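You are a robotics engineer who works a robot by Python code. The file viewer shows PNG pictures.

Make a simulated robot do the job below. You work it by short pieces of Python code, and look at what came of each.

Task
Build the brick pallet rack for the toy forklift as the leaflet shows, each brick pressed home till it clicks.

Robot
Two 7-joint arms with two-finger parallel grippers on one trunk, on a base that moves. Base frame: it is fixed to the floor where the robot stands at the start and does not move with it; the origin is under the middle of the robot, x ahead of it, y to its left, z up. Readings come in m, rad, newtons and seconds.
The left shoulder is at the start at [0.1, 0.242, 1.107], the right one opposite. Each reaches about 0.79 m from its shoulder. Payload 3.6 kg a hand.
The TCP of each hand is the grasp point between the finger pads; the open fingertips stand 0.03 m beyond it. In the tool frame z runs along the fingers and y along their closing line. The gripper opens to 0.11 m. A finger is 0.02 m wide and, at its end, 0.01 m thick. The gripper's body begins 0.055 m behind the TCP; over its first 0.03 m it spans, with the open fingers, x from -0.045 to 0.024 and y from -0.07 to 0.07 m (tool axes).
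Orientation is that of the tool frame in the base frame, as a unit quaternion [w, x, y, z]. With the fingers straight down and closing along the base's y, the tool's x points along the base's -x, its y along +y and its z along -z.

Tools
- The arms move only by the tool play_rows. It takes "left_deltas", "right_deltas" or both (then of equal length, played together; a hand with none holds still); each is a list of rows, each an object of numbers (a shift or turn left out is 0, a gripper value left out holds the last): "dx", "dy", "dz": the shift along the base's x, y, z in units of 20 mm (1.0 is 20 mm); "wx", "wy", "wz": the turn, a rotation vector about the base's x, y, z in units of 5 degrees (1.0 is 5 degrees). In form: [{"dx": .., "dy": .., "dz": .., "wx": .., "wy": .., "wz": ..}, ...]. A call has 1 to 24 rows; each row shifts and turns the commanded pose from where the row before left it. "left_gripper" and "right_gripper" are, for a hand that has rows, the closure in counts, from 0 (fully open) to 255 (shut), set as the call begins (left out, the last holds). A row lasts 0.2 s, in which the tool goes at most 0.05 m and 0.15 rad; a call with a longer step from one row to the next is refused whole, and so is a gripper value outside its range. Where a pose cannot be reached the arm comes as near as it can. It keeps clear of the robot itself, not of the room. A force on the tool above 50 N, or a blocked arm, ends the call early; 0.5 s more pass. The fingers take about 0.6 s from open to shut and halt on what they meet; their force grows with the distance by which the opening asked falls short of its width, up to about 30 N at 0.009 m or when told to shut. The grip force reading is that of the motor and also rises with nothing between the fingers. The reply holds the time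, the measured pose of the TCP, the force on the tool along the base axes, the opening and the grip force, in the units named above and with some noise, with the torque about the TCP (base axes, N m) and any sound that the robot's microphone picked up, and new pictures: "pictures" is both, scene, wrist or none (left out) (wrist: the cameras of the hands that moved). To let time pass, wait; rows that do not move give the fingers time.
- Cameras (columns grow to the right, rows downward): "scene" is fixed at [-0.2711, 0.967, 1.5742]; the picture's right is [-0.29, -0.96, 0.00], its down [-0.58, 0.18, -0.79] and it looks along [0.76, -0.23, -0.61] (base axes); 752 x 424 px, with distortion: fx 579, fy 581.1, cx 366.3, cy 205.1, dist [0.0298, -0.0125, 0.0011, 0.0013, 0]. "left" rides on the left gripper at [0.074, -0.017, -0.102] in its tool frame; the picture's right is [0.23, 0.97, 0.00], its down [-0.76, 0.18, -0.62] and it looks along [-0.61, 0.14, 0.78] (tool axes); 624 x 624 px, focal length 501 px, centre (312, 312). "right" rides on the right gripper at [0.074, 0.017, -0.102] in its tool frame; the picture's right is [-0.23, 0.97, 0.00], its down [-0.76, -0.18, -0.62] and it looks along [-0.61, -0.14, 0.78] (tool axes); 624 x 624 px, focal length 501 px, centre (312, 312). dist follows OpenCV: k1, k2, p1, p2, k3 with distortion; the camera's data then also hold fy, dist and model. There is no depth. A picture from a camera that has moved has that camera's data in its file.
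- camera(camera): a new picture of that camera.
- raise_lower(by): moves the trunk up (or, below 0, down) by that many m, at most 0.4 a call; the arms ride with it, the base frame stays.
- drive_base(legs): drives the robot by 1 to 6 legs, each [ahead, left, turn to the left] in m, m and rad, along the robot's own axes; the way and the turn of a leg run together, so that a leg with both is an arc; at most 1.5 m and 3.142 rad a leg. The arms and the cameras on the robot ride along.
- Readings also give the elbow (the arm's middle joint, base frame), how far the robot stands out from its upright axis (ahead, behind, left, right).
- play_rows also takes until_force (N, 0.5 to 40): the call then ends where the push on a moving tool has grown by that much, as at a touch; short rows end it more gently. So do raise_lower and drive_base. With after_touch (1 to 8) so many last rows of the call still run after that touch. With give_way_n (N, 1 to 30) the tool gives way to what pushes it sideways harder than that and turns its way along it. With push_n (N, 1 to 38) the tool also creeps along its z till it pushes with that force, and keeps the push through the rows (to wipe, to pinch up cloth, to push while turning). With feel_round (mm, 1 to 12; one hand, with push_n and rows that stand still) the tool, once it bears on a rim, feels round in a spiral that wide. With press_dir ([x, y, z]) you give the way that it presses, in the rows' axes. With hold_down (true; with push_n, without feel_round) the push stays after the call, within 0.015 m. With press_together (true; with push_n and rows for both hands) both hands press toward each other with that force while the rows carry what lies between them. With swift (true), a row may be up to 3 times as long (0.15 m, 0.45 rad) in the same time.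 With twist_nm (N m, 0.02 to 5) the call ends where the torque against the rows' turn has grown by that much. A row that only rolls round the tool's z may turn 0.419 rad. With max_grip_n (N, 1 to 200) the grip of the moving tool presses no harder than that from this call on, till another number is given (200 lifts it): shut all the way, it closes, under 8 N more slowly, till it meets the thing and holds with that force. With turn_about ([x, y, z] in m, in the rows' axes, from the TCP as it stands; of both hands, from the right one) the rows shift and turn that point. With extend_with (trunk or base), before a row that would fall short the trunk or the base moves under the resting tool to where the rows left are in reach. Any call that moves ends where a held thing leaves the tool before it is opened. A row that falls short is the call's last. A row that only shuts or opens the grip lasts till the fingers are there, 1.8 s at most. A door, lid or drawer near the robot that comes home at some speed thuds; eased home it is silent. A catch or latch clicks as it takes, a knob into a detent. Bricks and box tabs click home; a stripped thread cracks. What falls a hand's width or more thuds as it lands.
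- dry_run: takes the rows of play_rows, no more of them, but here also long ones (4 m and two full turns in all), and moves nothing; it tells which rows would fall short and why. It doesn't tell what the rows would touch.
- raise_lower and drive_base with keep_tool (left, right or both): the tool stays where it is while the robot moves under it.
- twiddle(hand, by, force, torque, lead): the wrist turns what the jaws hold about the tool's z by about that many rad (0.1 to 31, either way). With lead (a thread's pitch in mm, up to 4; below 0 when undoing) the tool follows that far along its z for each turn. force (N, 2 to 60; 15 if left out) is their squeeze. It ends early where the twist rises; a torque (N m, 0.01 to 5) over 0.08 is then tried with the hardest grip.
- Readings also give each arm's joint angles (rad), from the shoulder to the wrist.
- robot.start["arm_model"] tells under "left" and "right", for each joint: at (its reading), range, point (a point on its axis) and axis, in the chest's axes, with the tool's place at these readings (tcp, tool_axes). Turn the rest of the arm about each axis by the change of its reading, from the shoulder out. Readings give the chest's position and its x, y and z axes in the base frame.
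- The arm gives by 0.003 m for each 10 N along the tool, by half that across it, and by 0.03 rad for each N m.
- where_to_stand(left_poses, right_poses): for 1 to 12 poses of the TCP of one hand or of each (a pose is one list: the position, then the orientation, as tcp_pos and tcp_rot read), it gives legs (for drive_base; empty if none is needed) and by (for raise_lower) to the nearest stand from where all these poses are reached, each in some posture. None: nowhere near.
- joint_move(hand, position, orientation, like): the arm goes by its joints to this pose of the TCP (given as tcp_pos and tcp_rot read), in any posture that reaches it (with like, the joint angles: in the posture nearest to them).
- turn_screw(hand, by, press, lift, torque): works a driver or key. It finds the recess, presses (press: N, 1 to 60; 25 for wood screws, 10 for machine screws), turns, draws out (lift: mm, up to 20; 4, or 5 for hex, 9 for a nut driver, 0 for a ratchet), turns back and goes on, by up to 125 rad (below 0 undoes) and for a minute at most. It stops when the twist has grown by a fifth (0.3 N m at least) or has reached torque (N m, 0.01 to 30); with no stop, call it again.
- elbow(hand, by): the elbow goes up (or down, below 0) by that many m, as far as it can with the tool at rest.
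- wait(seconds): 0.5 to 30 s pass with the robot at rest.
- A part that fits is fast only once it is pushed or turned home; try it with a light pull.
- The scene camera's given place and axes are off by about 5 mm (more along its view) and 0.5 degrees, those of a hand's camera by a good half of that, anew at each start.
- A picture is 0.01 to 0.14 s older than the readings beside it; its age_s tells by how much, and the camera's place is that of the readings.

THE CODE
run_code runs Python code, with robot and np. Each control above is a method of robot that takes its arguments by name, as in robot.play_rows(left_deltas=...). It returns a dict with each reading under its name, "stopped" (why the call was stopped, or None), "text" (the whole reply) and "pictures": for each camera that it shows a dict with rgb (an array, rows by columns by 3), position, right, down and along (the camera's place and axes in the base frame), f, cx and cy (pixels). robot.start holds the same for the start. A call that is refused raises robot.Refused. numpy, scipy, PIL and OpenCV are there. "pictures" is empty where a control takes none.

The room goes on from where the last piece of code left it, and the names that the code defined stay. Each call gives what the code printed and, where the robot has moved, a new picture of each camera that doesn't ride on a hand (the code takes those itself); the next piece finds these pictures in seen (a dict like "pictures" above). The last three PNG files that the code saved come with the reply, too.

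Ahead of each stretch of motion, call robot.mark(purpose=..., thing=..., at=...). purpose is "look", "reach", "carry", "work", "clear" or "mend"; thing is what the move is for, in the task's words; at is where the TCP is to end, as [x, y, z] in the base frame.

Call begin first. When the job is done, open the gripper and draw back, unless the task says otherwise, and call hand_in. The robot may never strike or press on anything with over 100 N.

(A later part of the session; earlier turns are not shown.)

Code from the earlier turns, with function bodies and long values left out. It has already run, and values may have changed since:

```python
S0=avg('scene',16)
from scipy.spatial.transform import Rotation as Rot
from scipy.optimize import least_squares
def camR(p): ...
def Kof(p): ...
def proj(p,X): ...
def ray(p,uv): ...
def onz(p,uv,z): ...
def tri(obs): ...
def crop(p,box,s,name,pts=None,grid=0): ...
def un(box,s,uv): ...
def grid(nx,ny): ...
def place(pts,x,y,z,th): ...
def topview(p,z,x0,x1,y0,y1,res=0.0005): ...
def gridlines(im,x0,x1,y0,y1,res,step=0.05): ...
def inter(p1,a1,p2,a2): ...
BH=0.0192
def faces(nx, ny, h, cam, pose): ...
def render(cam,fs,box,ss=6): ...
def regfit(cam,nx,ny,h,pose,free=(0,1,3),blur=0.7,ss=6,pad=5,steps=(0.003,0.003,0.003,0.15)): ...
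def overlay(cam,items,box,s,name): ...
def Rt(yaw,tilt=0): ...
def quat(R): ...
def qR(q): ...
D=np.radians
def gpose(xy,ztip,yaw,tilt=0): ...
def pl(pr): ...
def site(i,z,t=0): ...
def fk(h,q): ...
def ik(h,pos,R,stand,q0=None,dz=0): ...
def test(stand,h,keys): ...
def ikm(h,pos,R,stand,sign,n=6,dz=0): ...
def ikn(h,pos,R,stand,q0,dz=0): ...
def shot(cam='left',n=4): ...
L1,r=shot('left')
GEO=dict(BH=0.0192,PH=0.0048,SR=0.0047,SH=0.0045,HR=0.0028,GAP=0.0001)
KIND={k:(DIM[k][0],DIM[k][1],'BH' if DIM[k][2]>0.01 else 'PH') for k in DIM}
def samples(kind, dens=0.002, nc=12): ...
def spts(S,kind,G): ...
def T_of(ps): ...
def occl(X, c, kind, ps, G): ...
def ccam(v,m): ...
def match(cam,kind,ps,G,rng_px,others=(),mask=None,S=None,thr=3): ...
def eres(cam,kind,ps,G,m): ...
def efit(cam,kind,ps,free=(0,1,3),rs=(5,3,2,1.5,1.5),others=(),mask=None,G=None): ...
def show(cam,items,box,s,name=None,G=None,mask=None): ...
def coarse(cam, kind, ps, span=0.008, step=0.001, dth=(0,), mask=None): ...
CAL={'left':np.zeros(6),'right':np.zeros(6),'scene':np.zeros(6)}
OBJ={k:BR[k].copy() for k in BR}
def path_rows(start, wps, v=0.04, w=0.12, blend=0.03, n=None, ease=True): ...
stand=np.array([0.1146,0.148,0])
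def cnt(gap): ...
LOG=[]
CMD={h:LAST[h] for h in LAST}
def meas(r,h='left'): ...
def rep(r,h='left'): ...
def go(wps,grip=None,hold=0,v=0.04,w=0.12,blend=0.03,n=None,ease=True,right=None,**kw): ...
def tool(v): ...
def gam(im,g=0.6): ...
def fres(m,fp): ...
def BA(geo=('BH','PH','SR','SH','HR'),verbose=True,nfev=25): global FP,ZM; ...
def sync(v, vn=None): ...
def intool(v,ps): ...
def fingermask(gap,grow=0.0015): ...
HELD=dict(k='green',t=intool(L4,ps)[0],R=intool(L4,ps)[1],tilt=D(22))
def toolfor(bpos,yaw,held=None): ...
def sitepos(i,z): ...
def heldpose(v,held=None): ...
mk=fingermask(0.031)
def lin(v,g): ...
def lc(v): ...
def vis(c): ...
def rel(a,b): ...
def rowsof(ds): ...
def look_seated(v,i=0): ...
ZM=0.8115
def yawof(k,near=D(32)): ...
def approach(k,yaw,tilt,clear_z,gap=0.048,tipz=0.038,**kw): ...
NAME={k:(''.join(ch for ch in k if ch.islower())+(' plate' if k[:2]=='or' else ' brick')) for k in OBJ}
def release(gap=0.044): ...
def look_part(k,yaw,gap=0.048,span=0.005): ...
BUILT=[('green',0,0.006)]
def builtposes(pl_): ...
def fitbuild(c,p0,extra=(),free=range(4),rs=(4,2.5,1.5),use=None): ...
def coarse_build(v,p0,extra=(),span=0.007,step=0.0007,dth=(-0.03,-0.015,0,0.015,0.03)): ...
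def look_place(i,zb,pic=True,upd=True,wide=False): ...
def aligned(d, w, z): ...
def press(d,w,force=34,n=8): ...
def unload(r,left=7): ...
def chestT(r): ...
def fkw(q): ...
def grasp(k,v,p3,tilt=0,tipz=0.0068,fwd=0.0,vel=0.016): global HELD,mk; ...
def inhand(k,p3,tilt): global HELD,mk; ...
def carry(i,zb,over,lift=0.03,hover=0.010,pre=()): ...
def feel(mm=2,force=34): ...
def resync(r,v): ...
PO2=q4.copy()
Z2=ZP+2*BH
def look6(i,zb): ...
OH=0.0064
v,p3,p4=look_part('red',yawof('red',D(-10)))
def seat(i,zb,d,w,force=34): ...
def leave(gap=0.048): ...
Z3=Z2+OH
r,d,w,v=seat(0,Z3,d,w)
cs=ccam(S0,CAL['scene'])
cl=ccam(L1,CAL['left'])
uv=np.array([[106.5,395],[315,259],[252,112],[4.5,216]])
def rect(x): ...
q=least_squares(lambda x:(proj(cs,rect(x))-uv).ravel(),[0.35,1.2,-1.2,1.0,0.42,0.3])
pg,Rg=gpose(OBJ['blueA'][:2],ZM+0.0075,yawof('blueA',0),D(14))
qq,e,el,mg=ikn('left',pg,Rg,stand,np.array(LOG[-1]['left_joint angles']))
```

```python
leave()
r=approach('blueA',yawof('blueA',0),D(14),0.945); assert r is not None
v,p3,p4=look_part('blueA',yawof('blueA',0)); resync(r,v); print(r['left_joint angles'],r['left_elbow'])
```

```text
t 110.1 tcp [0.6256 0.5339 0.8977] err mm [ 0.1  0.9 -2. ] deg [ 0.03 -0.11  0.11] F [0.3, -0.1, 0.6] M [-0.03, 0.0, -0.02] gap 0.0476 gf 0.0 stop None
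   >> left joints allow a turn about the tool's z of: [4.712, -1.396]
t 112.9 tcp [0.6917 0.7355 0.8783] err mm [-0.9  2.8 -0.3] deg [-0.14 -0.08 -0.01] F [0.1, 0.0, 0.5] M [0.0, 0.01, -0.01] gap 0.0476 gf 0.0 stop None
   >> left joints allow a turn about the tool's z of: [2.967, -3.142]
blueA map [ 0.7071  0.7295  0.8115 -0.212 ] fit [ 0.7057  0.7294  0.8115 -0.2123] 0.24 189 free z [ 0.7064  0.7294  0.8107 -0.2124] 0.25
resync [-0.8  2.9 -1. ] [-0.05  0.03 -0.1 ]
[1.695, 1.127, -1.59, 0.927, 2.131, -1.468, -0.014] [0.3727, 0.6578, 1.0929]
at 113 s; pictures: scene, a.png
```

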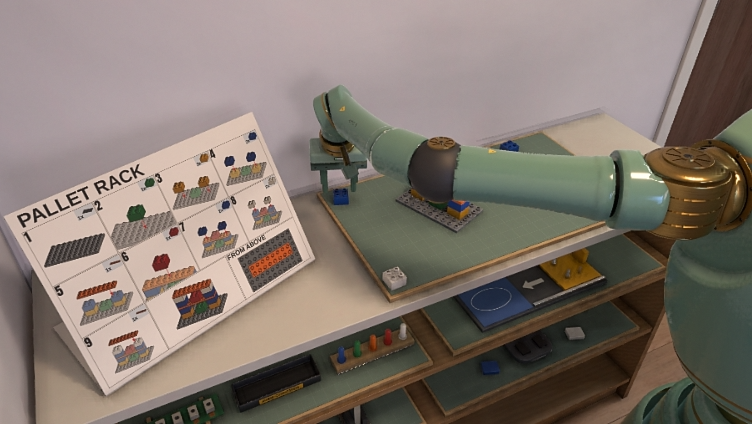

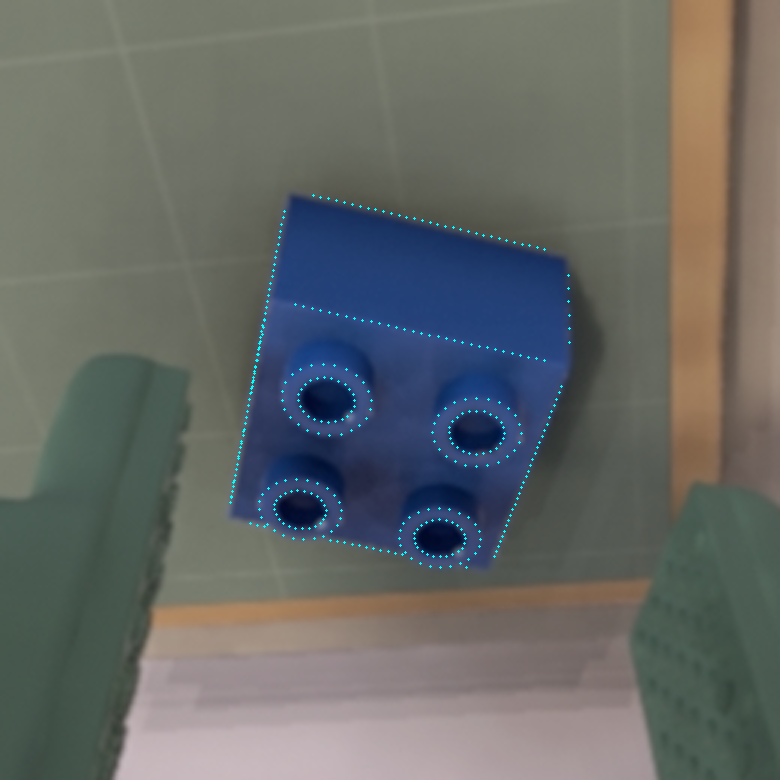

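```python
def seat(i,zb,d,w,force=34):
    r=go([aligned(d,w,0.0058)],n=2,hold=2)
    d,w,v=look_place(i,zb,pic=False)
    assert np.hypot(d[0],d[1])<0.0025 and abs(w[2])<D(1.2) and d[2]>0.003, 'not lined up'
    if np.hypot(d[0],d[1])<0.0004: d[:2]=0; w=w*0
    if abs(w[2])<D(0.4): w=w*0
    p,R=aligned(d,w,0.0022); robot.mark(purpose='work',thing=NAME[HELD['k']],at=[float(x) for x in p-[0,0,0.0022]])
    p1,_=aligned(d,w,min(d[2],0.0052))
    rows=path_rows(CMD['left'],[(p1,R)],n=1)+[{'dx':0.0}]*(1 if np.hypot(d[0],d[1])>0.0005 else 0)+path_rows((p1,R),[(p,R)],n=2)
    r=robot.play_rows(left_deltas=rows); LOG.append(r); CMD['left']=(p,R); rep(r)
    d,w,v=look_place(i,zb,pic=False)
    if d[2]<0.0037 and np.hypot(d[0],d[1])<0.0007:
        r=press(np.array([0,0,0.0022]),w,force,7)
    else: r=feel(2,force)
    d,w,v=look6(i,zb); return r,d,w,v
grasp('blueA',v,p4,tilt=D(14),tipz=0.008,fwd=0.0015)
r=carry(3,Z3,Z3+0.03,lift=0.04,hover=0.010); assert r is not None
d,w,v=look_place(3,Z3)
r,d,w,v=seat(3,Z3,d,w)
```

```text
t 114.0 tcp [0.7014 0.7278 0.8478] err mm [ 0.4 -1.6 -1.1] deg [-0.14 -0.08  0.01] F [0.0, -0.5, 0.4] M [-0.01, 0.01, -0.01] gap 0.0476 gf 0.1 stop None
   >> left joints allow a turn about the tool's z of: [2.967, -3.142]
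t 114.7 tcp [0.7003 0.7274 0.849 ] err mm [-0.7 -2.   0.1] deg [-0.14 -0.08  0.01] F [0.1, -0.3, -0.6] M [-0.01, 0.0, 0.01] gap 0.0305 gf 30.1 stop None
   >> left joints allow a turn about the tool's z of: [2.967, -3.142]
held [ 0.7057  0.7265  0.8103 -0.2126] 0.23 132 in tool [ 4.16 -0.17 36.72] tip in brick [2.4 0.2 7.5]
t 117.6 tcp [0.6636 0.5574 0.9099] err mm [ 0.  -0.1  1. ] deg [ 0.03  0.05 -0.27] F [0.0, -0.8, 0.3] M [-0.01, 0.05, 0.02] gap 0.0305 gf 29.9 stop None
   >> left joints allow a turn about the tool's z of: [4.712, -1.396]
plate [0.6269 0.5348 0.8134 0.5456] 0.27 715 | 6dof [ 6.269e-01  5.348e-01  8.134e-01  5.461e-01 -1.000e-03  4.000e-04] 0.25
pred [-0.63  0.69  9.56] [-0.    0.06 -0.29]
fit  [-0.4   0.81  9.29] [-0.    0.06 -0.25]
fit6 [-0.4   0.76  9.3 ] [ 0.06  0.03 -0.28]
t 118.5 tcp [0.6651 0.556  0.9057] err mm [ 0.7 -1.1  0.3] deg [-0.02  0.02 -0.08] F [-0.4, 0.5, -0.2] M [-0.02, 0.03, 0.01] gap 0.0305 gf 30.1 stop None
   >> left joints allow a turn about the tool's z of: [4.712, -1.396]
plate [0.6284 0.5363 0.8121 0.5464] 0.22 665 | 6dof [ 6.284e-01  5.363e-01  8.121e-01  5.464e-01  0.000e+00 -1.000e-04] 0.22
pred [-0.51 -0.61  6.48] [0.07 0.03 0.21]
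fit  [-0.28 -0.48  6.21] [0.07 0.03 0.17]
fit6 [-0.28 -0.48  6.2 ] [0.07 0.04 0.18]
t 119.5 tcp [0.6644 0.5562 0.9041] err mm [-0.  -1.5  2.8] deg [ 0.12 -0.05 -0.07] F [0.9, 2.3, 2.8] M [0.09, -0.12, -0.03] gap 0.0305 gf 29.8 stop None
   >> left joints allow a turn about the tool's z of: [4.712, -1.396]
plate [0.6274 0.5348 0.8117 0.5468] 0.31 687 | 6dof [ 6.274e-01  5.349e-01  8.115e-01  5.460e-01 -8.000e-04 -4.300e-03] 0.24
pred [0.21 0.01 3.29] [ 0.03 -0.23  0.13]
fit  [0.26 0.14 3.15] [ 0.03 -0.23  0.31]
fit6 [0.44 0.1  3.11] [0.08 0.01 0.36]
t 121.1 tcp [0.664  0.5571 0.8992] err mm [-0.4 -0.6  0.1] deg [ 0.25 -0.49 -0.19] F [0.2, 3.8, 32.3] M [0.03, 0.11, -0.06] gap 0.0305 gf 30.0 stop None
   >> left joints allow a turn about the tool's z of: [4.538, -1.396] | heard: click
plate [ 6.270e-01  5.332e-01  8.115e-01  5.459e-01 -0.000e+00  1.000e-04] 0.23 part 0.24 [ 0.71  0.2  -0.63] [ 0.22 -0.43  0.25]
at 121 s; pictures: scene, a.png
```

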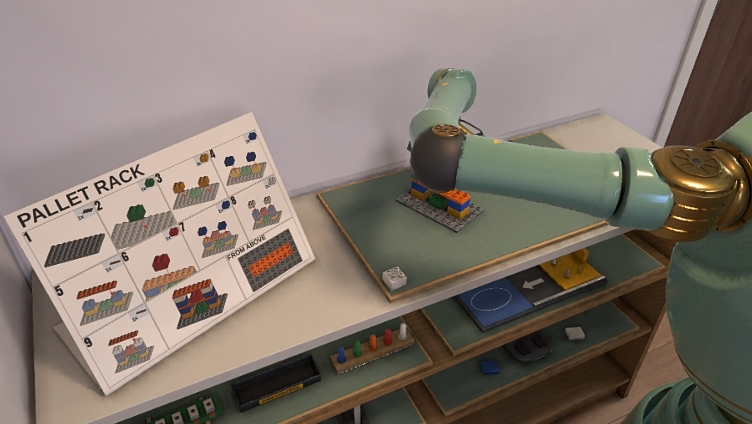

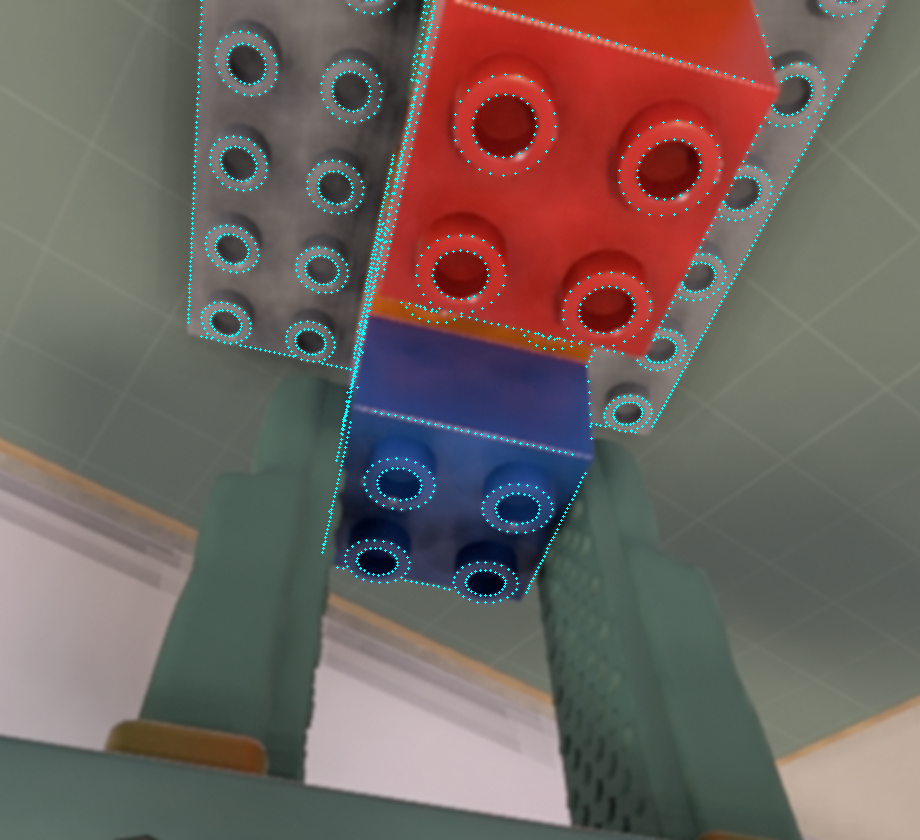

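```python
BUILT.append(('blueA',3,0.006+2*BH+OH))
leave(0.044)
r=approach('blueB',yawof('blueB'),D(10),0.945,gap=0.044); assert r is not None
v,p3,p4=look_part('blueB',yawof('blueB'),gap=0.044); resync(r,v); print(r['left_joint angles'],r['left_elbow'])
```

```text
t 121.7 tcp [0.6641 0.5572 0.8992] err mm [-0.3 -0.5  3.1] deg [ 0.11 -0.41 -0.2 ] F [4.3, 2.3, 9.0] M [0.03, -0.06, -0.04] gap 0.0305 gf 30.1 stop None
   >> left joints allow a turn about the tool's z of: [4.538, -1.396]
t 123.3 tcp [0.664  0.5576 0.8987] err mm [-0.4 -0.1  2.6] deg [ 0.15 -0.16 -0.07] F [0.6, 0.2, 0.5] M [-0.01, -0.02, -0.01] gap 0.0433 gf 0.1 stop None
   >> left joints allow a turn about the tool's z of: [4.712, -1.396]
t 126.1 tcp [0.7725 0.2856 0.8734] err mm [ 1.8 -1.6 -5.6] deg [-0.02  0.25 -0.03] F [0.7, 0.3, -0.2] M [-0.02, 0.0, 0.03] gap 0.0433 gf 0.0 stop None
   >> left joints allow a turn about the tool's z of: [4.538, -1.745]
blueB map [0.7809 0.2903 0.8115 0.2969] fit [0.7807 0.291  0.8115 0.2994] 0.27 193 free z [0.7806 0.291  0.8116 0.2994] 0.27
resync [ 1.5 -0.7 -6.2] [-0.01  0.35 -0.08]
[1.775, 0.314, -1.709, 1.103, 1.948, -1.62, 1.593] [0.5193, 0.4592, 1.099]
at 126 s; pictures: scene, a.png
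```

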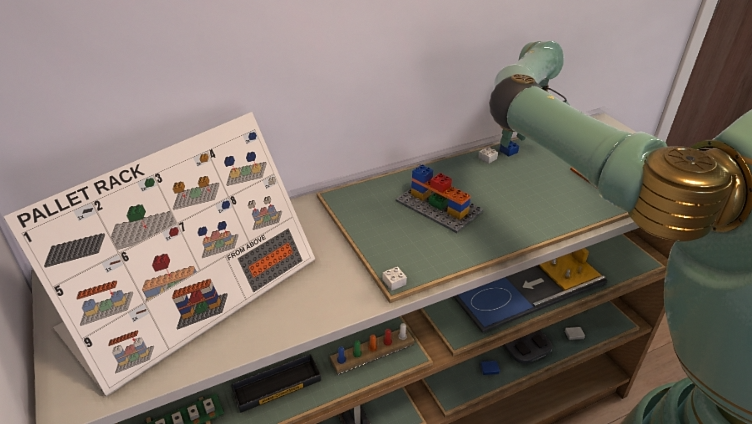

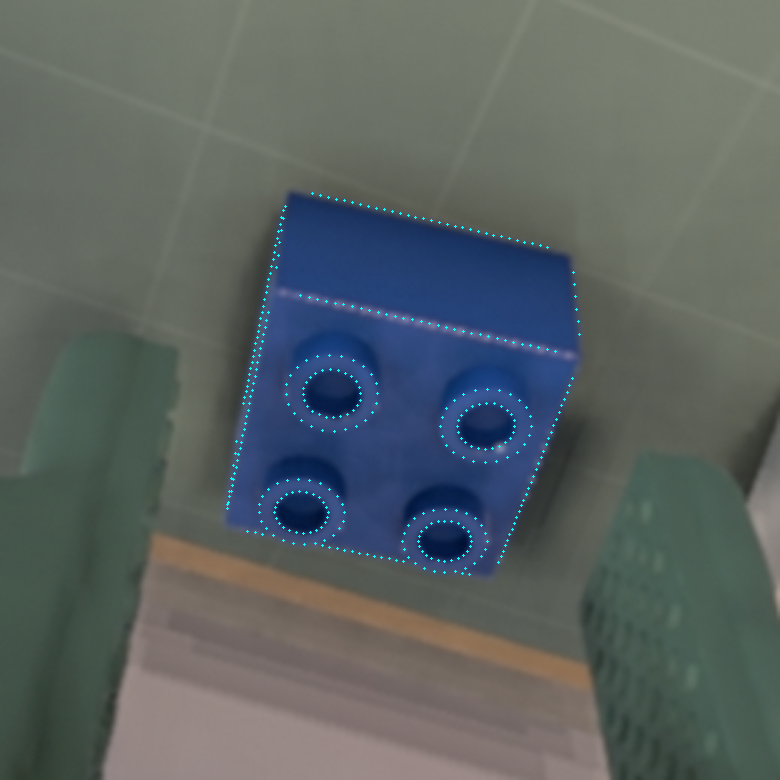

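```python
grasp('blueB',v,p4,tilt=D(10),tipz=0.0075,fwd=0.001)
r=carry(-3,Z3,Z3+0.03,lift=0.045,hover=0.010); assert r is not None
d,w,v=look_place(-3,Z3)
r,d,w,v=seat(-3,Z3,d,w)
```

```text
t 127.1 tcp [0.7755 0.289  0.8505] err mm [-0.7 -0.1 -1.2] deg [-0.02  0.25 -0.17] F [-0.1, 0.5, -0.8] M [0.03, 0.01, 0.02] gap 0.0433 gf 0.2 stop None
   >> left joints allow a turn about the tool's z of: [4.538, -1.745]
t 127.7 tcp [0.7758 0.2887 0.8505] err mm [-0.4 -0.4 -1.2] deg [-0.02  0.25 -0.17] F [0.6, 0.0, 0.8] M [0.0, -0.01, 0.02] gap 0.0304 gf 30.1 stop None
   >> left joints allow a turn about the tool's z of: [4.538, -1.745]
held [0.7797 0.2924 0.8109 0.2998] 0.26 140 in tool [ 7.800e-01 -2.000e-02  3.976e+01] tip in brick [-0.9  0.   9.8]
t 131.0 tcp [0.5794 0.503  0.9136] err mm [-1.4 -2.2  2. ] deg [-0.1   0.08  0.17] F [1.2, 0.2, -0.6] M [0.0, 0.03, 0.02] gap 0.0304 gf 30.5 stop None
   >> left joints allow a turn about the tool's z of: [4.887, -1.047]
plate [0.6275 0.5346 0.8113 0.5468] 0.21 873 | 6dof [0.6275 0.5346 0.8113 0.5476 0.0016 0.0012] 0.21
pred [-3.08 -1.51 10.57] [-0.04 -0.24  0.26]
fit  [-3.26 -1.58 10.85] [-0.04 -0.24  0.14]
fit6 [-3.31 -1.49 10.84] [-0.13 -0.31  0.09]
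t 132.0 tcp [0.5824 0.5071 0.9077] err mm [-0.3 -1.   1.1] deg [-0.1   0.08  0.33] F [0.7, -0.3, 0.1] M [0.01, 0.02, 0.01] gap 0.0304 gf 30.0 stop None
   >> left joints allow a turn about the tool's z of: [4.887, -1.047]
plate [0.6278 0.5348 0.8119 0.5476] 0.22 882 | 6dof [ 6.279e-01  5.347e-01  8.119e-01  5.473e-01 -8.000e-04  0.000e+00] 0.22
pred [0.43 0.4  4.56] [-0.14 -0.24  0.22]
fit  [0.14 0.32 4.94] [-0.14 -0.24  0.17]
fit6 [0.15 0.29 4.94] [-0.1  -0.25  0.18]
t 132.7 tcp [0.582  0.5067 0.9065] err mm [-0.7 -1.   2.5] deg [-0.14 -0.17  0.32] F [1.0, -0.3, 3.2] M [0.0, -0.01, 0.01] gap 0.0304 gf 30.2 stop None
   >> left joints allow a turn about the tool's z of: [4.887, -1.047]
plate [0.6283 0.5347 0.8107 0.5477] 0.23 892 | 6dof [0.6283 0.5347 0.8107 0.5477 0.     0.    ] 0.22
pred [1.17 0.02 3.8 ] [-0.09 -0.35  0.23]
fit  [ 1.   -0.01  4.07] [-0.09 -0.35  0.08]
fit6 [ 1.   -0.01  4.08] [-0.09 -0.35  0.08]
t 137.5 tcp [0.5822 0.5068 0.9009] err mm [-0.5 -0.9 -3.1] deg [ 0.47 -0.59  0.12] F [2.8, 0.3, 2.6] M [-0.02, -0.02, 0.03] gap 0.0304 gf 30.5 stop stopped in row 8 (left hand): it sank and bears again, or is held from two sides; the commanded pose is now the measured one
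   >> left joints allow a turn about the tool's z of: [4.887, -1.047] | the left tool went since the first touch: [0.0001, 0.0002, -0.0047] | heard: click | stopped in row 8 (left hand): it sank and bears again, or is held from two sides; the commanded pose is now the measured one
plate [ 6.282e-01  5.352e-01  8.117e-01  5.432e-01  7.000e-04 -2.200e-03] 0.23 part 0.22 [ 0.57  0.22 -0.39] [ 0.18 -0.45  0.12]
at 138 s; pictures: scene, a.png
```

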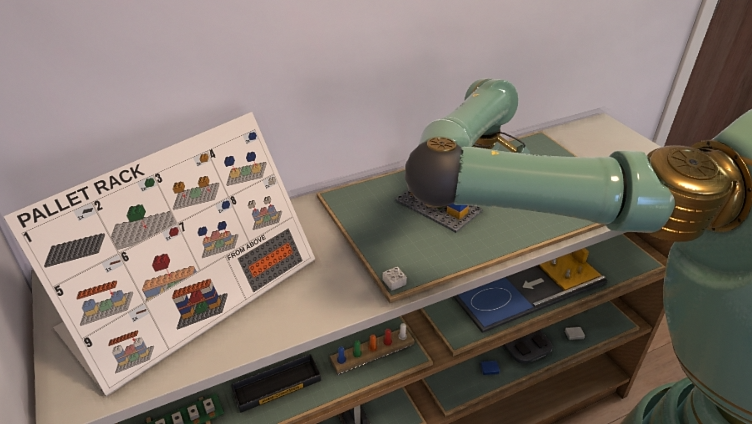

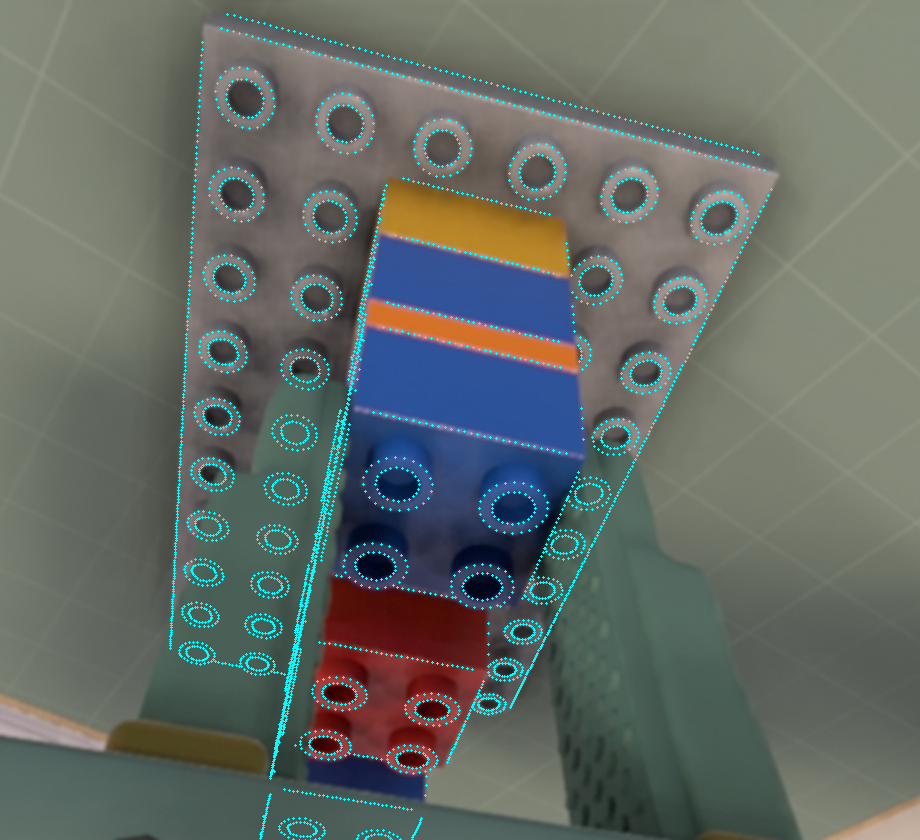

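```python
BUILT.append(('blueB',-3,0.006+2*BH+OH))
leave(0.048)
r=approach('white1',yawof('white1'),D(10),0.952,hold=1); assert r is not None
v,p3,p4=look_part('white1',yawof('white1')); resync(r,v)
```

```text
t 138.1 tcp [0.5821 0.5079 0.8996] err mm [-0.1  1.1 -1.3] deg [0.11 0.03 0.01] F [0.2, 0.7, 0.3] M [0.01, 0.01, -0.04] gap 0.0474 gf 0.1 stop None
   >> left joints allow a turn about the tool's z of: [4.887, -1.047]
t 140.8 tcp [0.7594 0.3497 0.8787] err mm [ 0.2  2.3 -0.3] deg [-0.23  0.08  0.08] F [0.2, 0.2, -0.6] M [0.03, 0.0, 0.01] gap 0.0474 gf 0.1 stop None
   >> left joints allow a turn about the tool's z of: [4.712, -1.396]
white1 map [0.7688 0.3518 0.8115 0.4333] fit [0.766  0.3527 0.8115 0.435 ] 0.24 197 free z [0.766  0.3527 0.8115 0.4337] 0.23
resync [-0.4  2.2 -0.9] [-0.23  0.18  0.06]
at 141 s; pictures: scene, a.png
```

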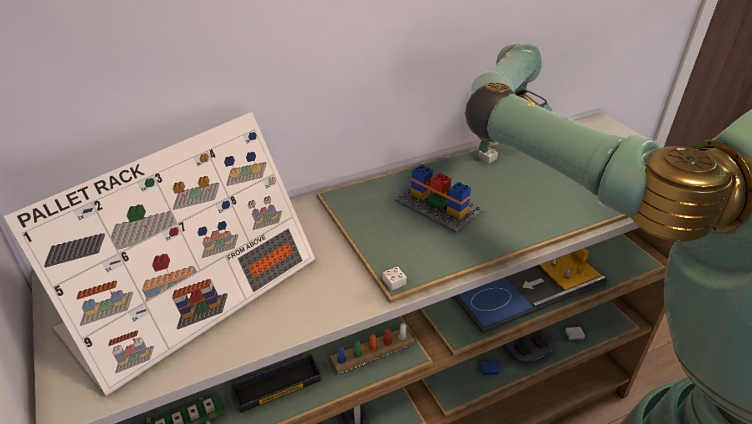

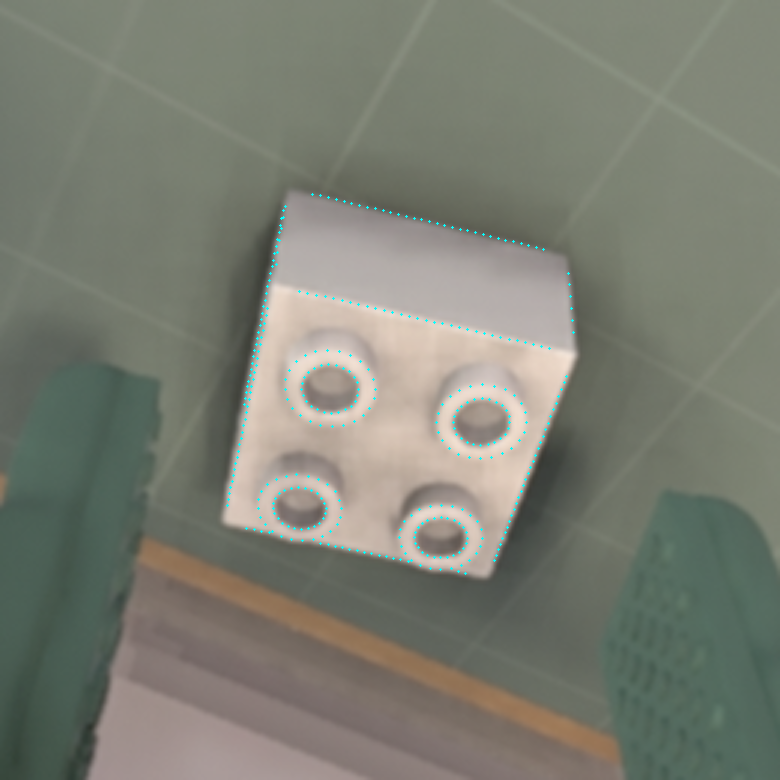

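```python
Z4=Z3+BH
grasp('white1',v,p4,tilt=D(10),tipz=0.007,fwd=0.001)
r=carry(3,Z4,Z4+0.028,lift=0.045,hover=0.010); assert r is not None
d,w,v=look_place(3,Z4)
r,d,w,v=seat(3,Z4,d,w)
```

```text
t 141.9 tcp [0.7623 0.3486 0.8486] err mm [-0.7 -1.6 -0.4] deg [-0.23  0.08  0.06] F [0.2, 0.0, -0.9] M [-0.01, -0.02, 0.01] gap 0.0474 gf 0.0 stop None
   >> left joints allow a turn about the tool's z of: [4.712, -1.396]
t 143.1 tcp [0.7628 0.349  0.8484] err mm [-0.2 -1.2 -0.6] deg [-0.23  0.08  0.06] F [0.4, -0.1, 0.2] M [0.01, 0.01, 0.01] gap 0.0307 gf 30.0 stop None
   >> left joints allow a turn about the tool's z of: [4.712, -1.396]
held [0.7681 0.3517 0.8113 0.4418] 0.21 128 in tool [-0.    0.04 35.97] tip in brick [-1.  -0.   5.9]
t 146.0 tcp [0.6637 0.5546 0.9273] err mm [-0.3 -2.2  0.4] deg [-0.28  0.04 -0.17] F [0.0, -0.9, -0.1] M [-0.03, -0.01, -0.01] gap 0.0307 gf 30.1 stop None
   >> left joints allow a turn about the tool's z of: [4.712, -1.396]
plate [0.6275 0.5343 0.8117 0.5451] 0.28 793 | 6dof [ 6.275e-01  5.344e-01  8.117e-01  5.444e-01  2.000e-03 -5.000e-04] 0.26
pred [-1.71 -0.79 10.05] [ 0.06 -0.13  0.19]
fit  [-1.78 -0.8  10.15] [ 0.06 -0.13  0.14]
fit6 [-1.77 -0.69 10.17] [-0.05 -0.11  0.18]
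t 147.0 tcp [0.6654 0.5567 0.9218] err mm [ 0.3 -1.7 -0.8] deg [-0.28  0.04  0.  ] F [0.6, 0.3, 0.5] M [-0.01, 0.03, -0.03] gap 0.0307 gf 30.0 stop None
   >> left joints allow a turn about the tool's z of: [4.712, -1.396]
plate [0.6285 0.5358 0.8117 0.546 ] 0.25 743 | 6dof [6.285e-01 5.357e-01 8.117e-01 5.460e-01 1.000e-04 2.000e-04] 0.25
pred [ 0.77 -0.37  5.42] [-0.05 -0.12  0.23]
fit  [ 0.71 -0.39  5.51] [-0.05 -0.12  0.18]
fit6 [ 0.71 -0.38  5.5 ] [-0.05 -0.13  0.18]
t 148.0 tcp [0.6636 0.5575 0.9211] err mm [-0.7 -0.8  1.8] deg [-0.22 -0.18 -0.  ] F [-0.2, 0.1, 0.7] M [-0.01, -0.01, 0.03] gap 0.0307 gf 30.0 stop None
   >> left joints allow a turn about the tool's z of: [4.712, -1.396]
plate [0.6286 0.536  0.8117 0.545 ] 0.29 785 | 6dof [ 6.287e-01  5.360e-01  8.117e-01  5.448e-01  2.000e-04 -1.400e-03] 0.27
pred [0.23 1.01 4.32] [-0.06 -0.22  0.22]
fit  [0.2  1.01 4.38] [-0.06 -0.22  0.17]
fit6 [0.23 1.01 4.41] [-0.07 -0.14  0.19]
t 151.9 tcp [0.6666 0.5569 0.9175] err mm [ 2.3 -1.4 -1.8] deg [ 0.62 -0.31  0.42] F [1.8, 0.4, 3.7] M [-0.02, -0.04, 0.0] gap 0.0307 gf 29.9 stop stopped in row 8 (left hand): it sank and bears again, or is held from two sides; the commanded pose is now the measured one
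   >> left joints allow a turn about the tool's z of: [4.712, -1.396] | the left tool went since the first touch: [0.0023, 0.0005, -0.0043] | heard: click | stopped in row 8 (left hand): it sank and bears again, or is held from two sides; the commanded pose is now the measured one
plate [ 0.63    0.5374  0.8114  0.5453  0.001  -0.0018] 0.24 part 0.28 [ 0.16 -0.1  -0.09] [-0.34  0.02  0.2 ]
at 152 s; pictures: scene, a.png
```

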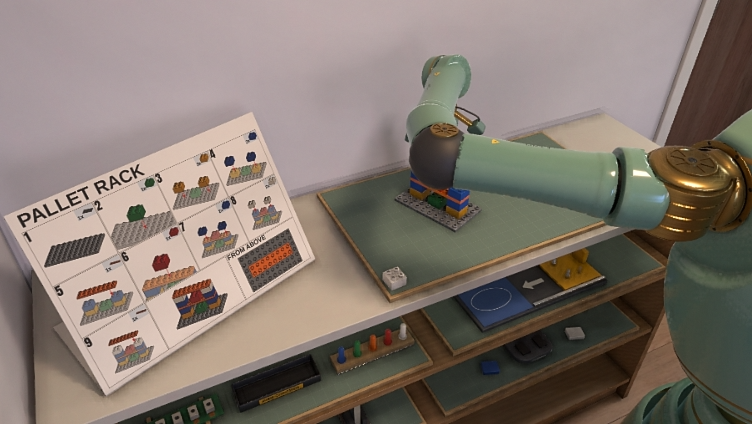

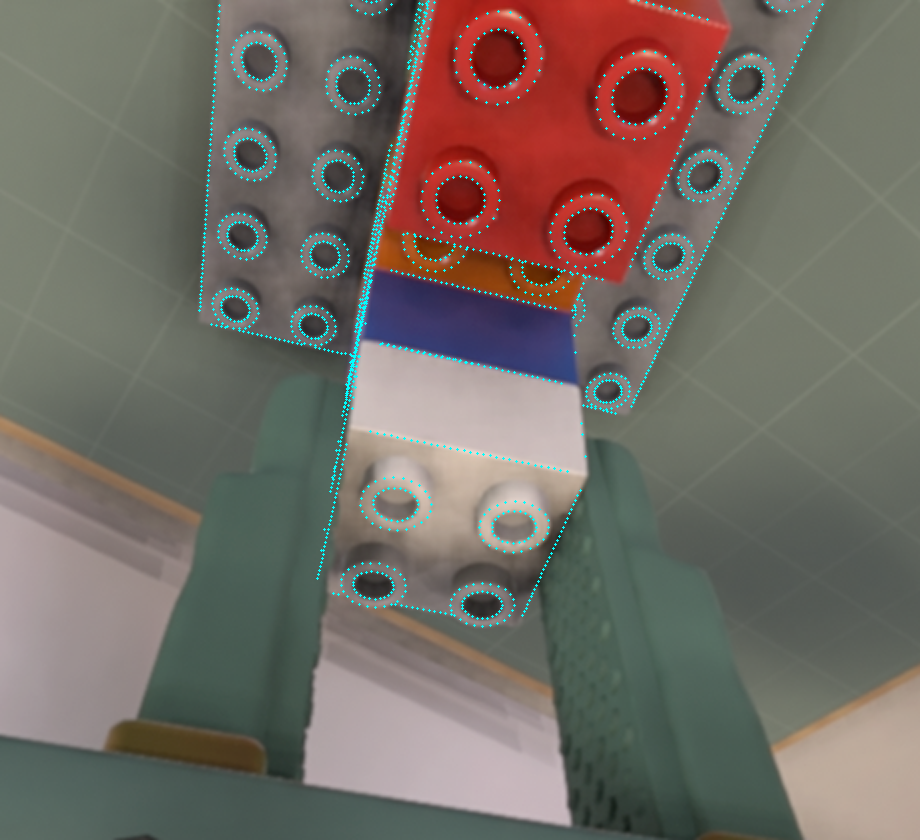

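```python
BUILT.append(('white1',3,0.006+3*BH+OH))
leave(0.048)
r=approach('white2',yawof('white2'),0,0.97,hold=1); assert r is not None
v,p3,p4=look_part('white2',yawof('white2')); resync(r,v); print(r['left_joint angles'],r['left_elbow'])
```

```text
t 152.5 tcp [0.6659 0.5579 0.9149] err mm [-0.7  1.  -2.6] deg [0. 0. 0.] F [-0.3, 0.9, 0.8] M [0.02, -0.03, -0.04] gap 0.0478 gf 0.0 stop None
   >> left joints allow a turn about the tool's z of: [4.712, -1.396]
t 155.3 tcp [0.4403 0.7002 0.879 ] err mm [-0.1  1.4 -0.5] deg [-0.35  0.07  0.07] F [0.5, -0.1, -0.4] M [0.0, 0.0, 0.01] gap 0.0478 gf 0.1 stop None
   >> left joints allow a turn about the tool's z of: [4.014, -2.094]
white2 map [0.4404 0.6988 0.8115 0.2271] fit [0.4399 0.698  0.8115 0.2236] 0.24 196 free z [0.4395 0.6978 0.8123 0.2247] 0.19
resync [-0.1  1.6 -0.5] [-0.33  0.18  0.08]
[1.895, 1.861, -1.77, 1.941, 2.072, -1.794, 0.873] [0.1555, 0.6992, 1.0965]
at 155 s; pictures: scene, a.png
```

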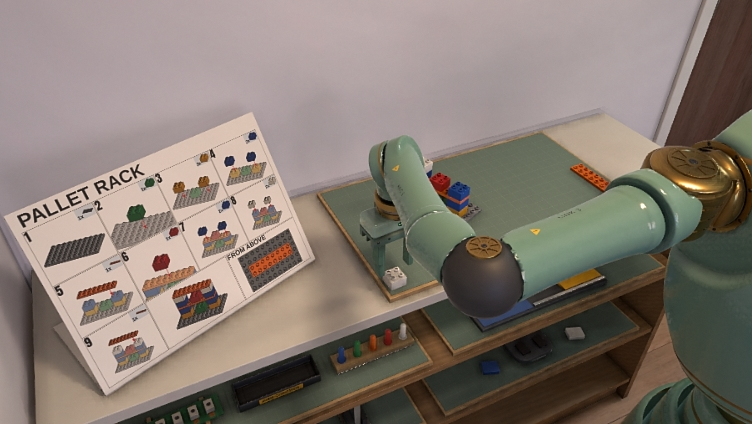

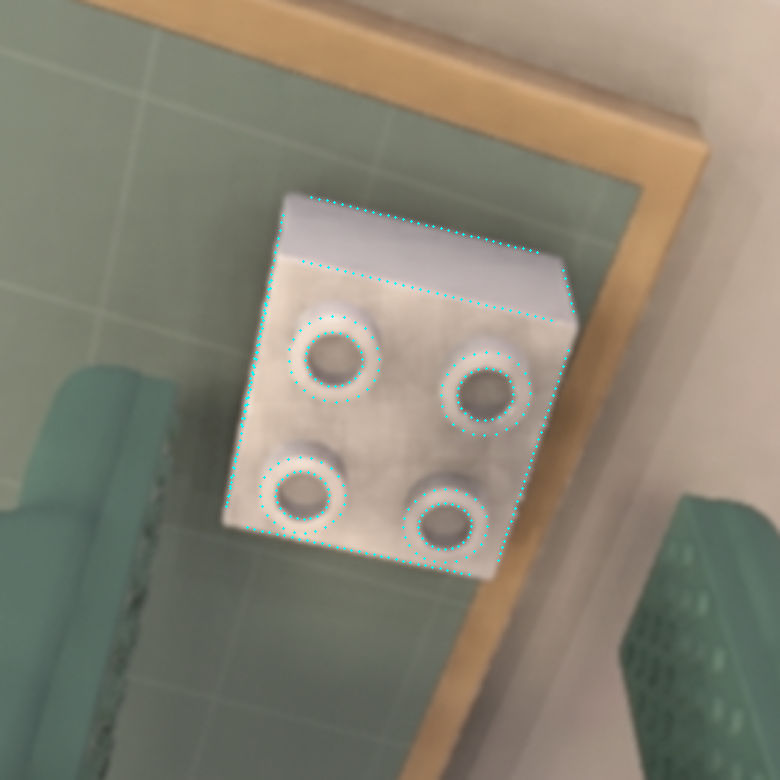

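```python
grasp('white2',v,p4,tipz=0.007)
r=carry(-3,Z4,Z4+0.028,lift=0.045,hover=0.010); assert r is not None
d,w,v=look_place(-3,Z4)
r,d,w,v=seat(-3,Z4,d,w)
```

```text
t 156.3 tcp [0.4398 0.6962 0.8495] err mm [ 0.3 -0.8  0. ] deg [-0.35  0.08  0.22] F [-1.1, 0.9, -0.3] M [-0.05, 0.03, 0.02] gap 0.0478 gf 0.1 stop None
   >> left joints allow a turn about the tool's z of: [3.84, -2.094]
t 157.1 tcp [0.4413 0.6967 0.8486] err mm [ 1.8 -0.3 -0.9] deg [-0.25  0.2   0.1 ] F [0.4, -0.1, 0.4] M [0.01, 0.0, -0.01] gap 0.0305 gf 29.6 stop None
   >> left joints allow a turn about the tool's z of: [3.84, -2.094]
held [0.439  0.6979 0.8118 0.2239] 0.27 139 in tool [-3.80e-01  1.00e-02  3.67e+01] tip in brick [-0.3  0.   6.7]
t 160.0 tcp [0.5892 0.5117 0.9268] err mm [ 0.5 -0.6 -1.4] deg [-0.11 -0.03 -0.14] F [0.6, 0.7, 1.0] M [0.02, -0.01, -0.02] gap 0.0305 gf 29.8 stop None
   >> left joints allow a turn about the tool's z of: [5.411, -1.222]
plate [0.6306 0.5359 0.8122 0.5434] 0.24 978 | 6dof [0.6305 0.5359 0.8122 0.5441 0.0019 0.0025] 0.23
pred [1.07 0.29 7.26] [ 0.27 -0.18 -0.18]
fit  [0.94 0.25 7.4 ] [ 0.27 -0.17 -0.07]
fit6 [0.81 0.39 7.35] [ 0.17 -0.32 -0.11]
t 160.9 tcp [0.5887 0.5099 0.9261] err mm [ 0.7 -1.6 -0.6] deg [-0.14  0.08  0.22] F [0.1, -0.6, -0.5] M [-0.01, 0.0, -0.01] gap 0.0305 gf 30.3 stop None
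   >> left joints allow a turn about the tool's z of: [5.411, -1.222]
plate [0.6301 0.536  0.8115 0.5454] 0.23 944 | 6dof [ 6.301e-01  5.360e-01  8.114e-01  5.454e-01 -2.000e-04  2.800e-03] 0.22
pred [-0.27 -0.42  7.2 ] [ 0.17 -0.13  0.27]
fit  [-0.39 -0.45  7.32] [ 0.17 -0.13  0.35]
fit6 [-0.53 -0.46  7.24] [ 0.18 -0.29  0.35]
t 162.0 tcp [0.5871 0.5109 0.9216] err mm [-1.  -1.2 -0. ] deg [-0.22 -0.06  0.22] F [0.4, 0.2, 2.1] M [-0.02, -0.01, -0.01] gap 0.0305 gf 29.8 stop None
   >> left joints allow a turn about the tool's z of: [5.411, -1.222]
plate [0.6298 0.5362 0.8116 0.5445] 0.22 956 | 6dof [ 6.297e-01  5.362e-01  8.116e-01  5.444e-01 -8.000e-04  2.000e-03] 0.21
pred [-0.69  0.65  3.77] [ 0.08 -0.24  0.29]
fit  [-0.78  0.63  3.87] [ 0.08 -0.24  0.45]
fit6 [-0.86  0.58  3.8 ] [ 0.13 -0.36  0.45]
t 165.9 tcp [0.5892 0.5117 0.9197] err mm [ 1.1 -0.4 -1.9] deg [-0.33 -0.09 -0.26] F [1.9, 0.9, 4.1] M [0.01, -0.01, 0.02] gap 0.0305 gf 30.2 stop stopped in row 8 (left hand): it sank and bears again, or is held from two sides; the commanded pose is now the measured one
   >> left joints allow a turn about the tool's z of: [5.411, -1.222] | the left tool went since the first touch: [0.0026, 0.0005, -0.0043] | heard: click | stopped in row 8 (left hand): it sank and bears again, or is held from two sides; the commanded pose is now the measured one
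plate [ 6.309e-01  5.374e-01  8.119e-01  5.452e-01 -2.000e-04 -3.100e-03] 0.22 part 0.18 [ 0.11 -0.02 -0.11] [-0.06 -0.48 -0.15]
at 166 s; pictures: scene, a.png
```

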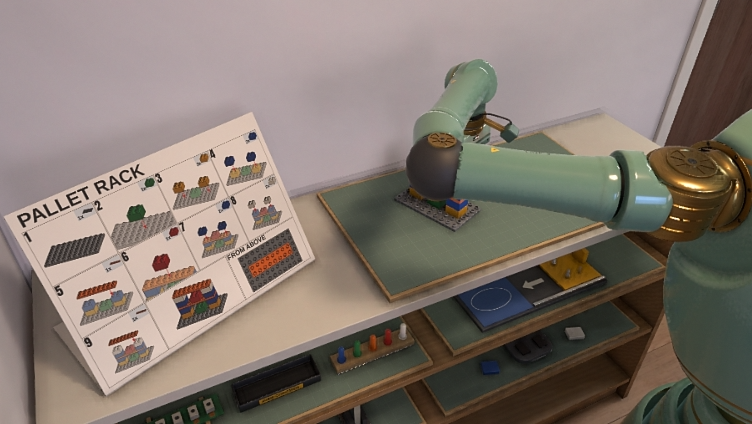

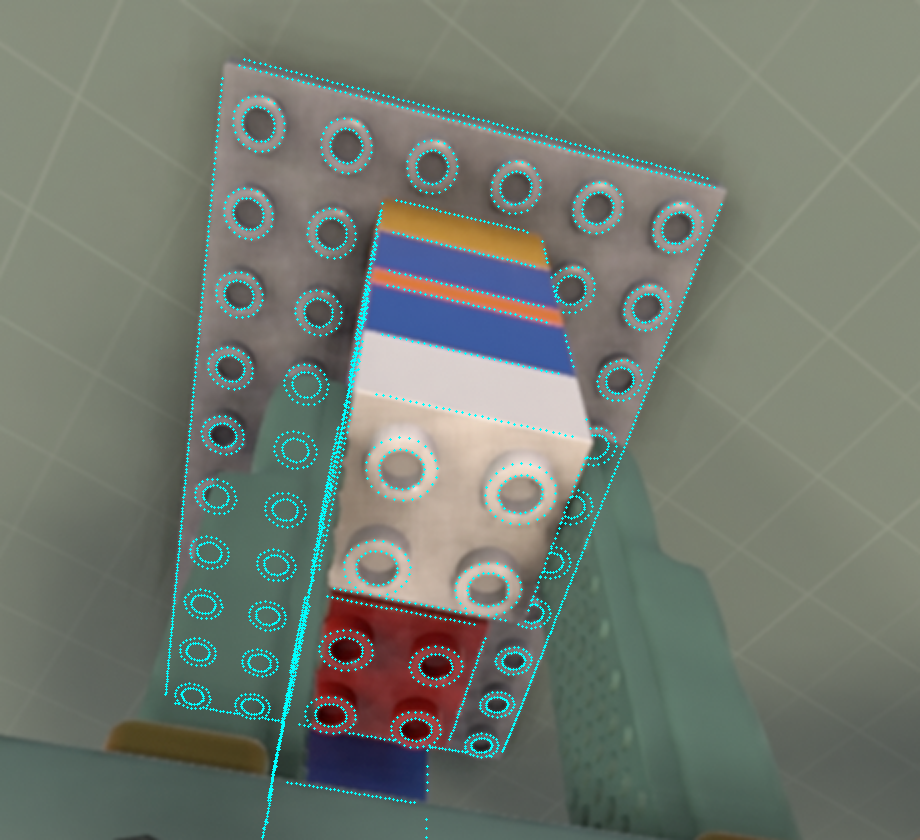

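```python
BUILT.append(('white2',-3,0.006+3*BH+OH))
leave(0.042)
OBJ['orange2']=np.r_[PO2[:2],ZM,PO2[3]]
r=approach('orange2',PO2[3],0,0.968,gap=0.042,tipz=0.022,hold=2); assert r is not None
v,p3,p4=look_part('orange2',PO2[3],gap=0.042,span=0.004); resync(r,v)
tp,tR=tool(v); tipo=T_of(p4)[0].T@(tp+0.03*tR[:,2]-p4[:3]); print('tip in o2',(tipo*1000).round(1), np.degrees(Rot.from_matrix(tR@Rt(p4[3]).T).as_rotvec()).round(2))
```

```text
t 166.6 tcp [0.5897 0.5116 0.9161] err mm [ 0.5 -0.1 -3.6] deg [ 0.08  0.14 -0.  ] F [0.5, -0.6, 0.7] M [0.03, 0.04, -0.01] gap 0.0418 gf 0.2 stop None
   >> left joints allow a turn about the tool's z of: [5.411, -1.222]
t 170.4 tcp [0.612  0.1655 0.8642] err mm [1.2 1.4 0.7] deg [ 0.09  0.24 -0.11] F [0.0, 0.5, 0.2] M [-0.01, 0.02, -0.01] gap 0.0418 gf 0.1 stop None
   >> left joints allow a turn about the tool's z of: [5.585, -1.571]
orange2 map [0.6108 0.1641 0.8115 0.1842] fit [0.612  0.1657 0.8115 0.1854] 0.23 560 free z [0.6121 0.1658 0.8112 0.1852] 0.2
resync [ 1.3  1.4 -0.3] [ 0.08  0.26 -0.11]
tip in o2 [-0.1 -0.1 21.1] [ 0.06  0.29 -0.18]
at 170 s; pictures: scene, a.png
```

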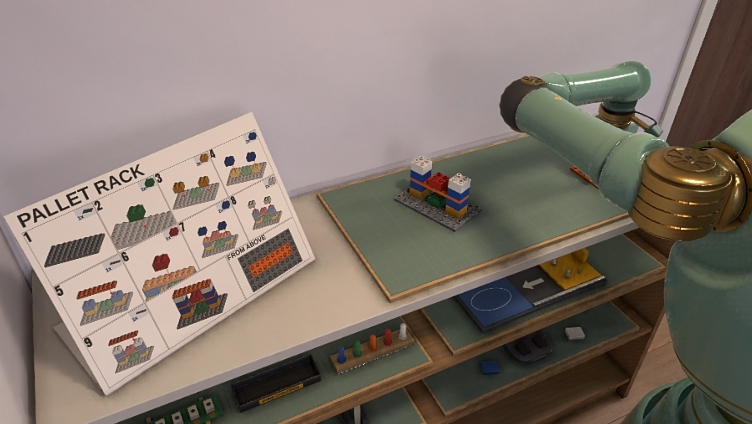

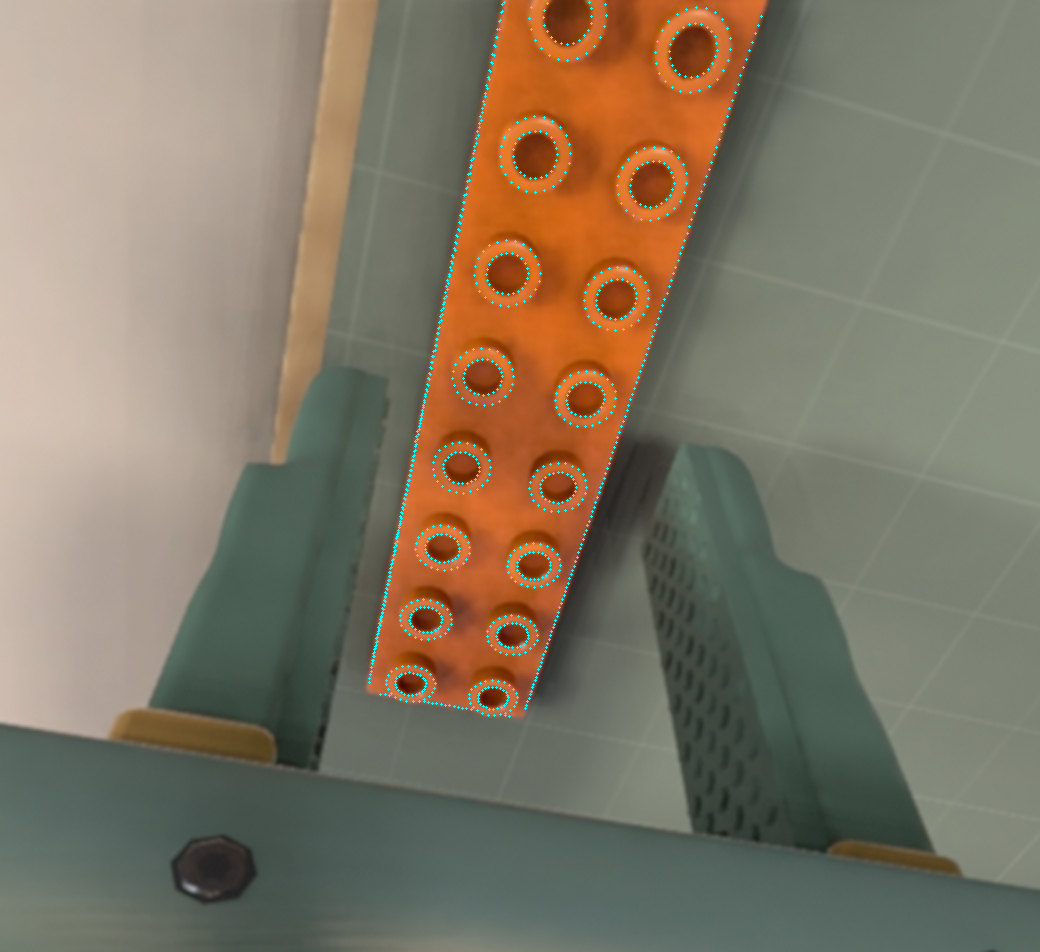

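```python
ds=[[0,0,-0.005]]*3+[[0,0,-0.0016]]*7
pc=CMD['left'][0].copy()
r=robot.play_rows(left_deltas=rowsof(ds),until_force=3); LOG.append(r); rep(r)
pm=meas(r)[0]; assert 0.839<pm[2]<0.8445
CMD['left']=(np.r_[pc[:2],pm[2]-max(0,r['left_contact_force'][2])/2250],CMD['left'][1])
r=go([(CMD['left'][0]+[0,0,0.001],CMD['left'][1])],n=1,grip=255,hold=1)
v,ps=inhand('orange2',p4,0); assert 0.029<r['left_finger_gap']<0.033
c=lc(v); h6,e,n=efit(c,KIND['orange2'],np.r_[ps,0,0],free=range(6),rs=(2,1.5),mask=mk); print(h6,e)
HELD['t'],HELD['R']=intool(v,h6); assert abs(HELD['t'][0])<0.004
Z5=Z4+BH
r=carry(0,Z5,Z5+0.028,lift=0.045,hover=0.011); assert r is not None
d,w,v=look_place(0,Z5)
```

```text
t 172.7 tcp [0.6122 0.1657 0.8422] err mm [  0.6   0.7 -21.1] deg [ 0.09  0.24 -0.11] F [-1.0, 0.0, 1.6] M [-0.04, 0.01, -0.02] gap 0.0415 gf 0.0 stop stopped in row 9 (left hand): the force on the tool changed by as much as was asked; the commanded pose now lies on the row's line, as far along as the tool got
   >> left joints allow a turn about the tool's z of: [5.411, -1.571] | stopped in row 9 (left hand): the force on the tool changed by as much as was asked; the commanded pose now lies on the row's line, as far along as the tool got
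t 173.2 tcp [0.6123 0.1647 0.8429] err mm [ 0.7 -0.3  0.4] deg [-0.02  0.23 -0.11] F [0.4, -1.0, -0.7] M [-0.01, 0.0, -0.02] gap 0.0307 gf 29.2 stop None
   >> left joints allow a turn about the tool's z of: [5.411, -1.571]
held [0.6101 0.1647 0.8127 0.1902] 0.25 466 in tool [ 0.8  -0.33 29.88] tip in brick [ 0.8  0.3 -0.1]
[ 0.61019411  0.1648      0.81261078  0.1904747   0.01069422 -0.00181165] 0.21128225068470882
t 176.9 tcp [0.6321 0.5381 0.9425] err mm [0.7 0.1 0.8] deg [ 0.25 -0.05 -0.02] F [0.3, 0.1, 0.6] M [-0.02, 0.0, 0.01] gap 0.0307 gf 30.0 stop None
   >> left joints allow a turn about the tool's z of: [5.236, -1.396]
plate [0.6315 0.5355 0.8118 0.542 ] 0.24 486 | 6dof [ 0.6317  0.5356  0.8116  0.5398  0.0064 -0.0059] 0.25
pred [ 0.26  1.75 12.06] [ 0.68 -0.45  0.51]
fit  [ 0.24  1.89 12.09] [ 0.68 -0.45  0.49]
fit6 [ 0.58  2.49 12.25] [ 0.31 -0.11  0.61]
at 177 s; pictures: scene, a.png
```

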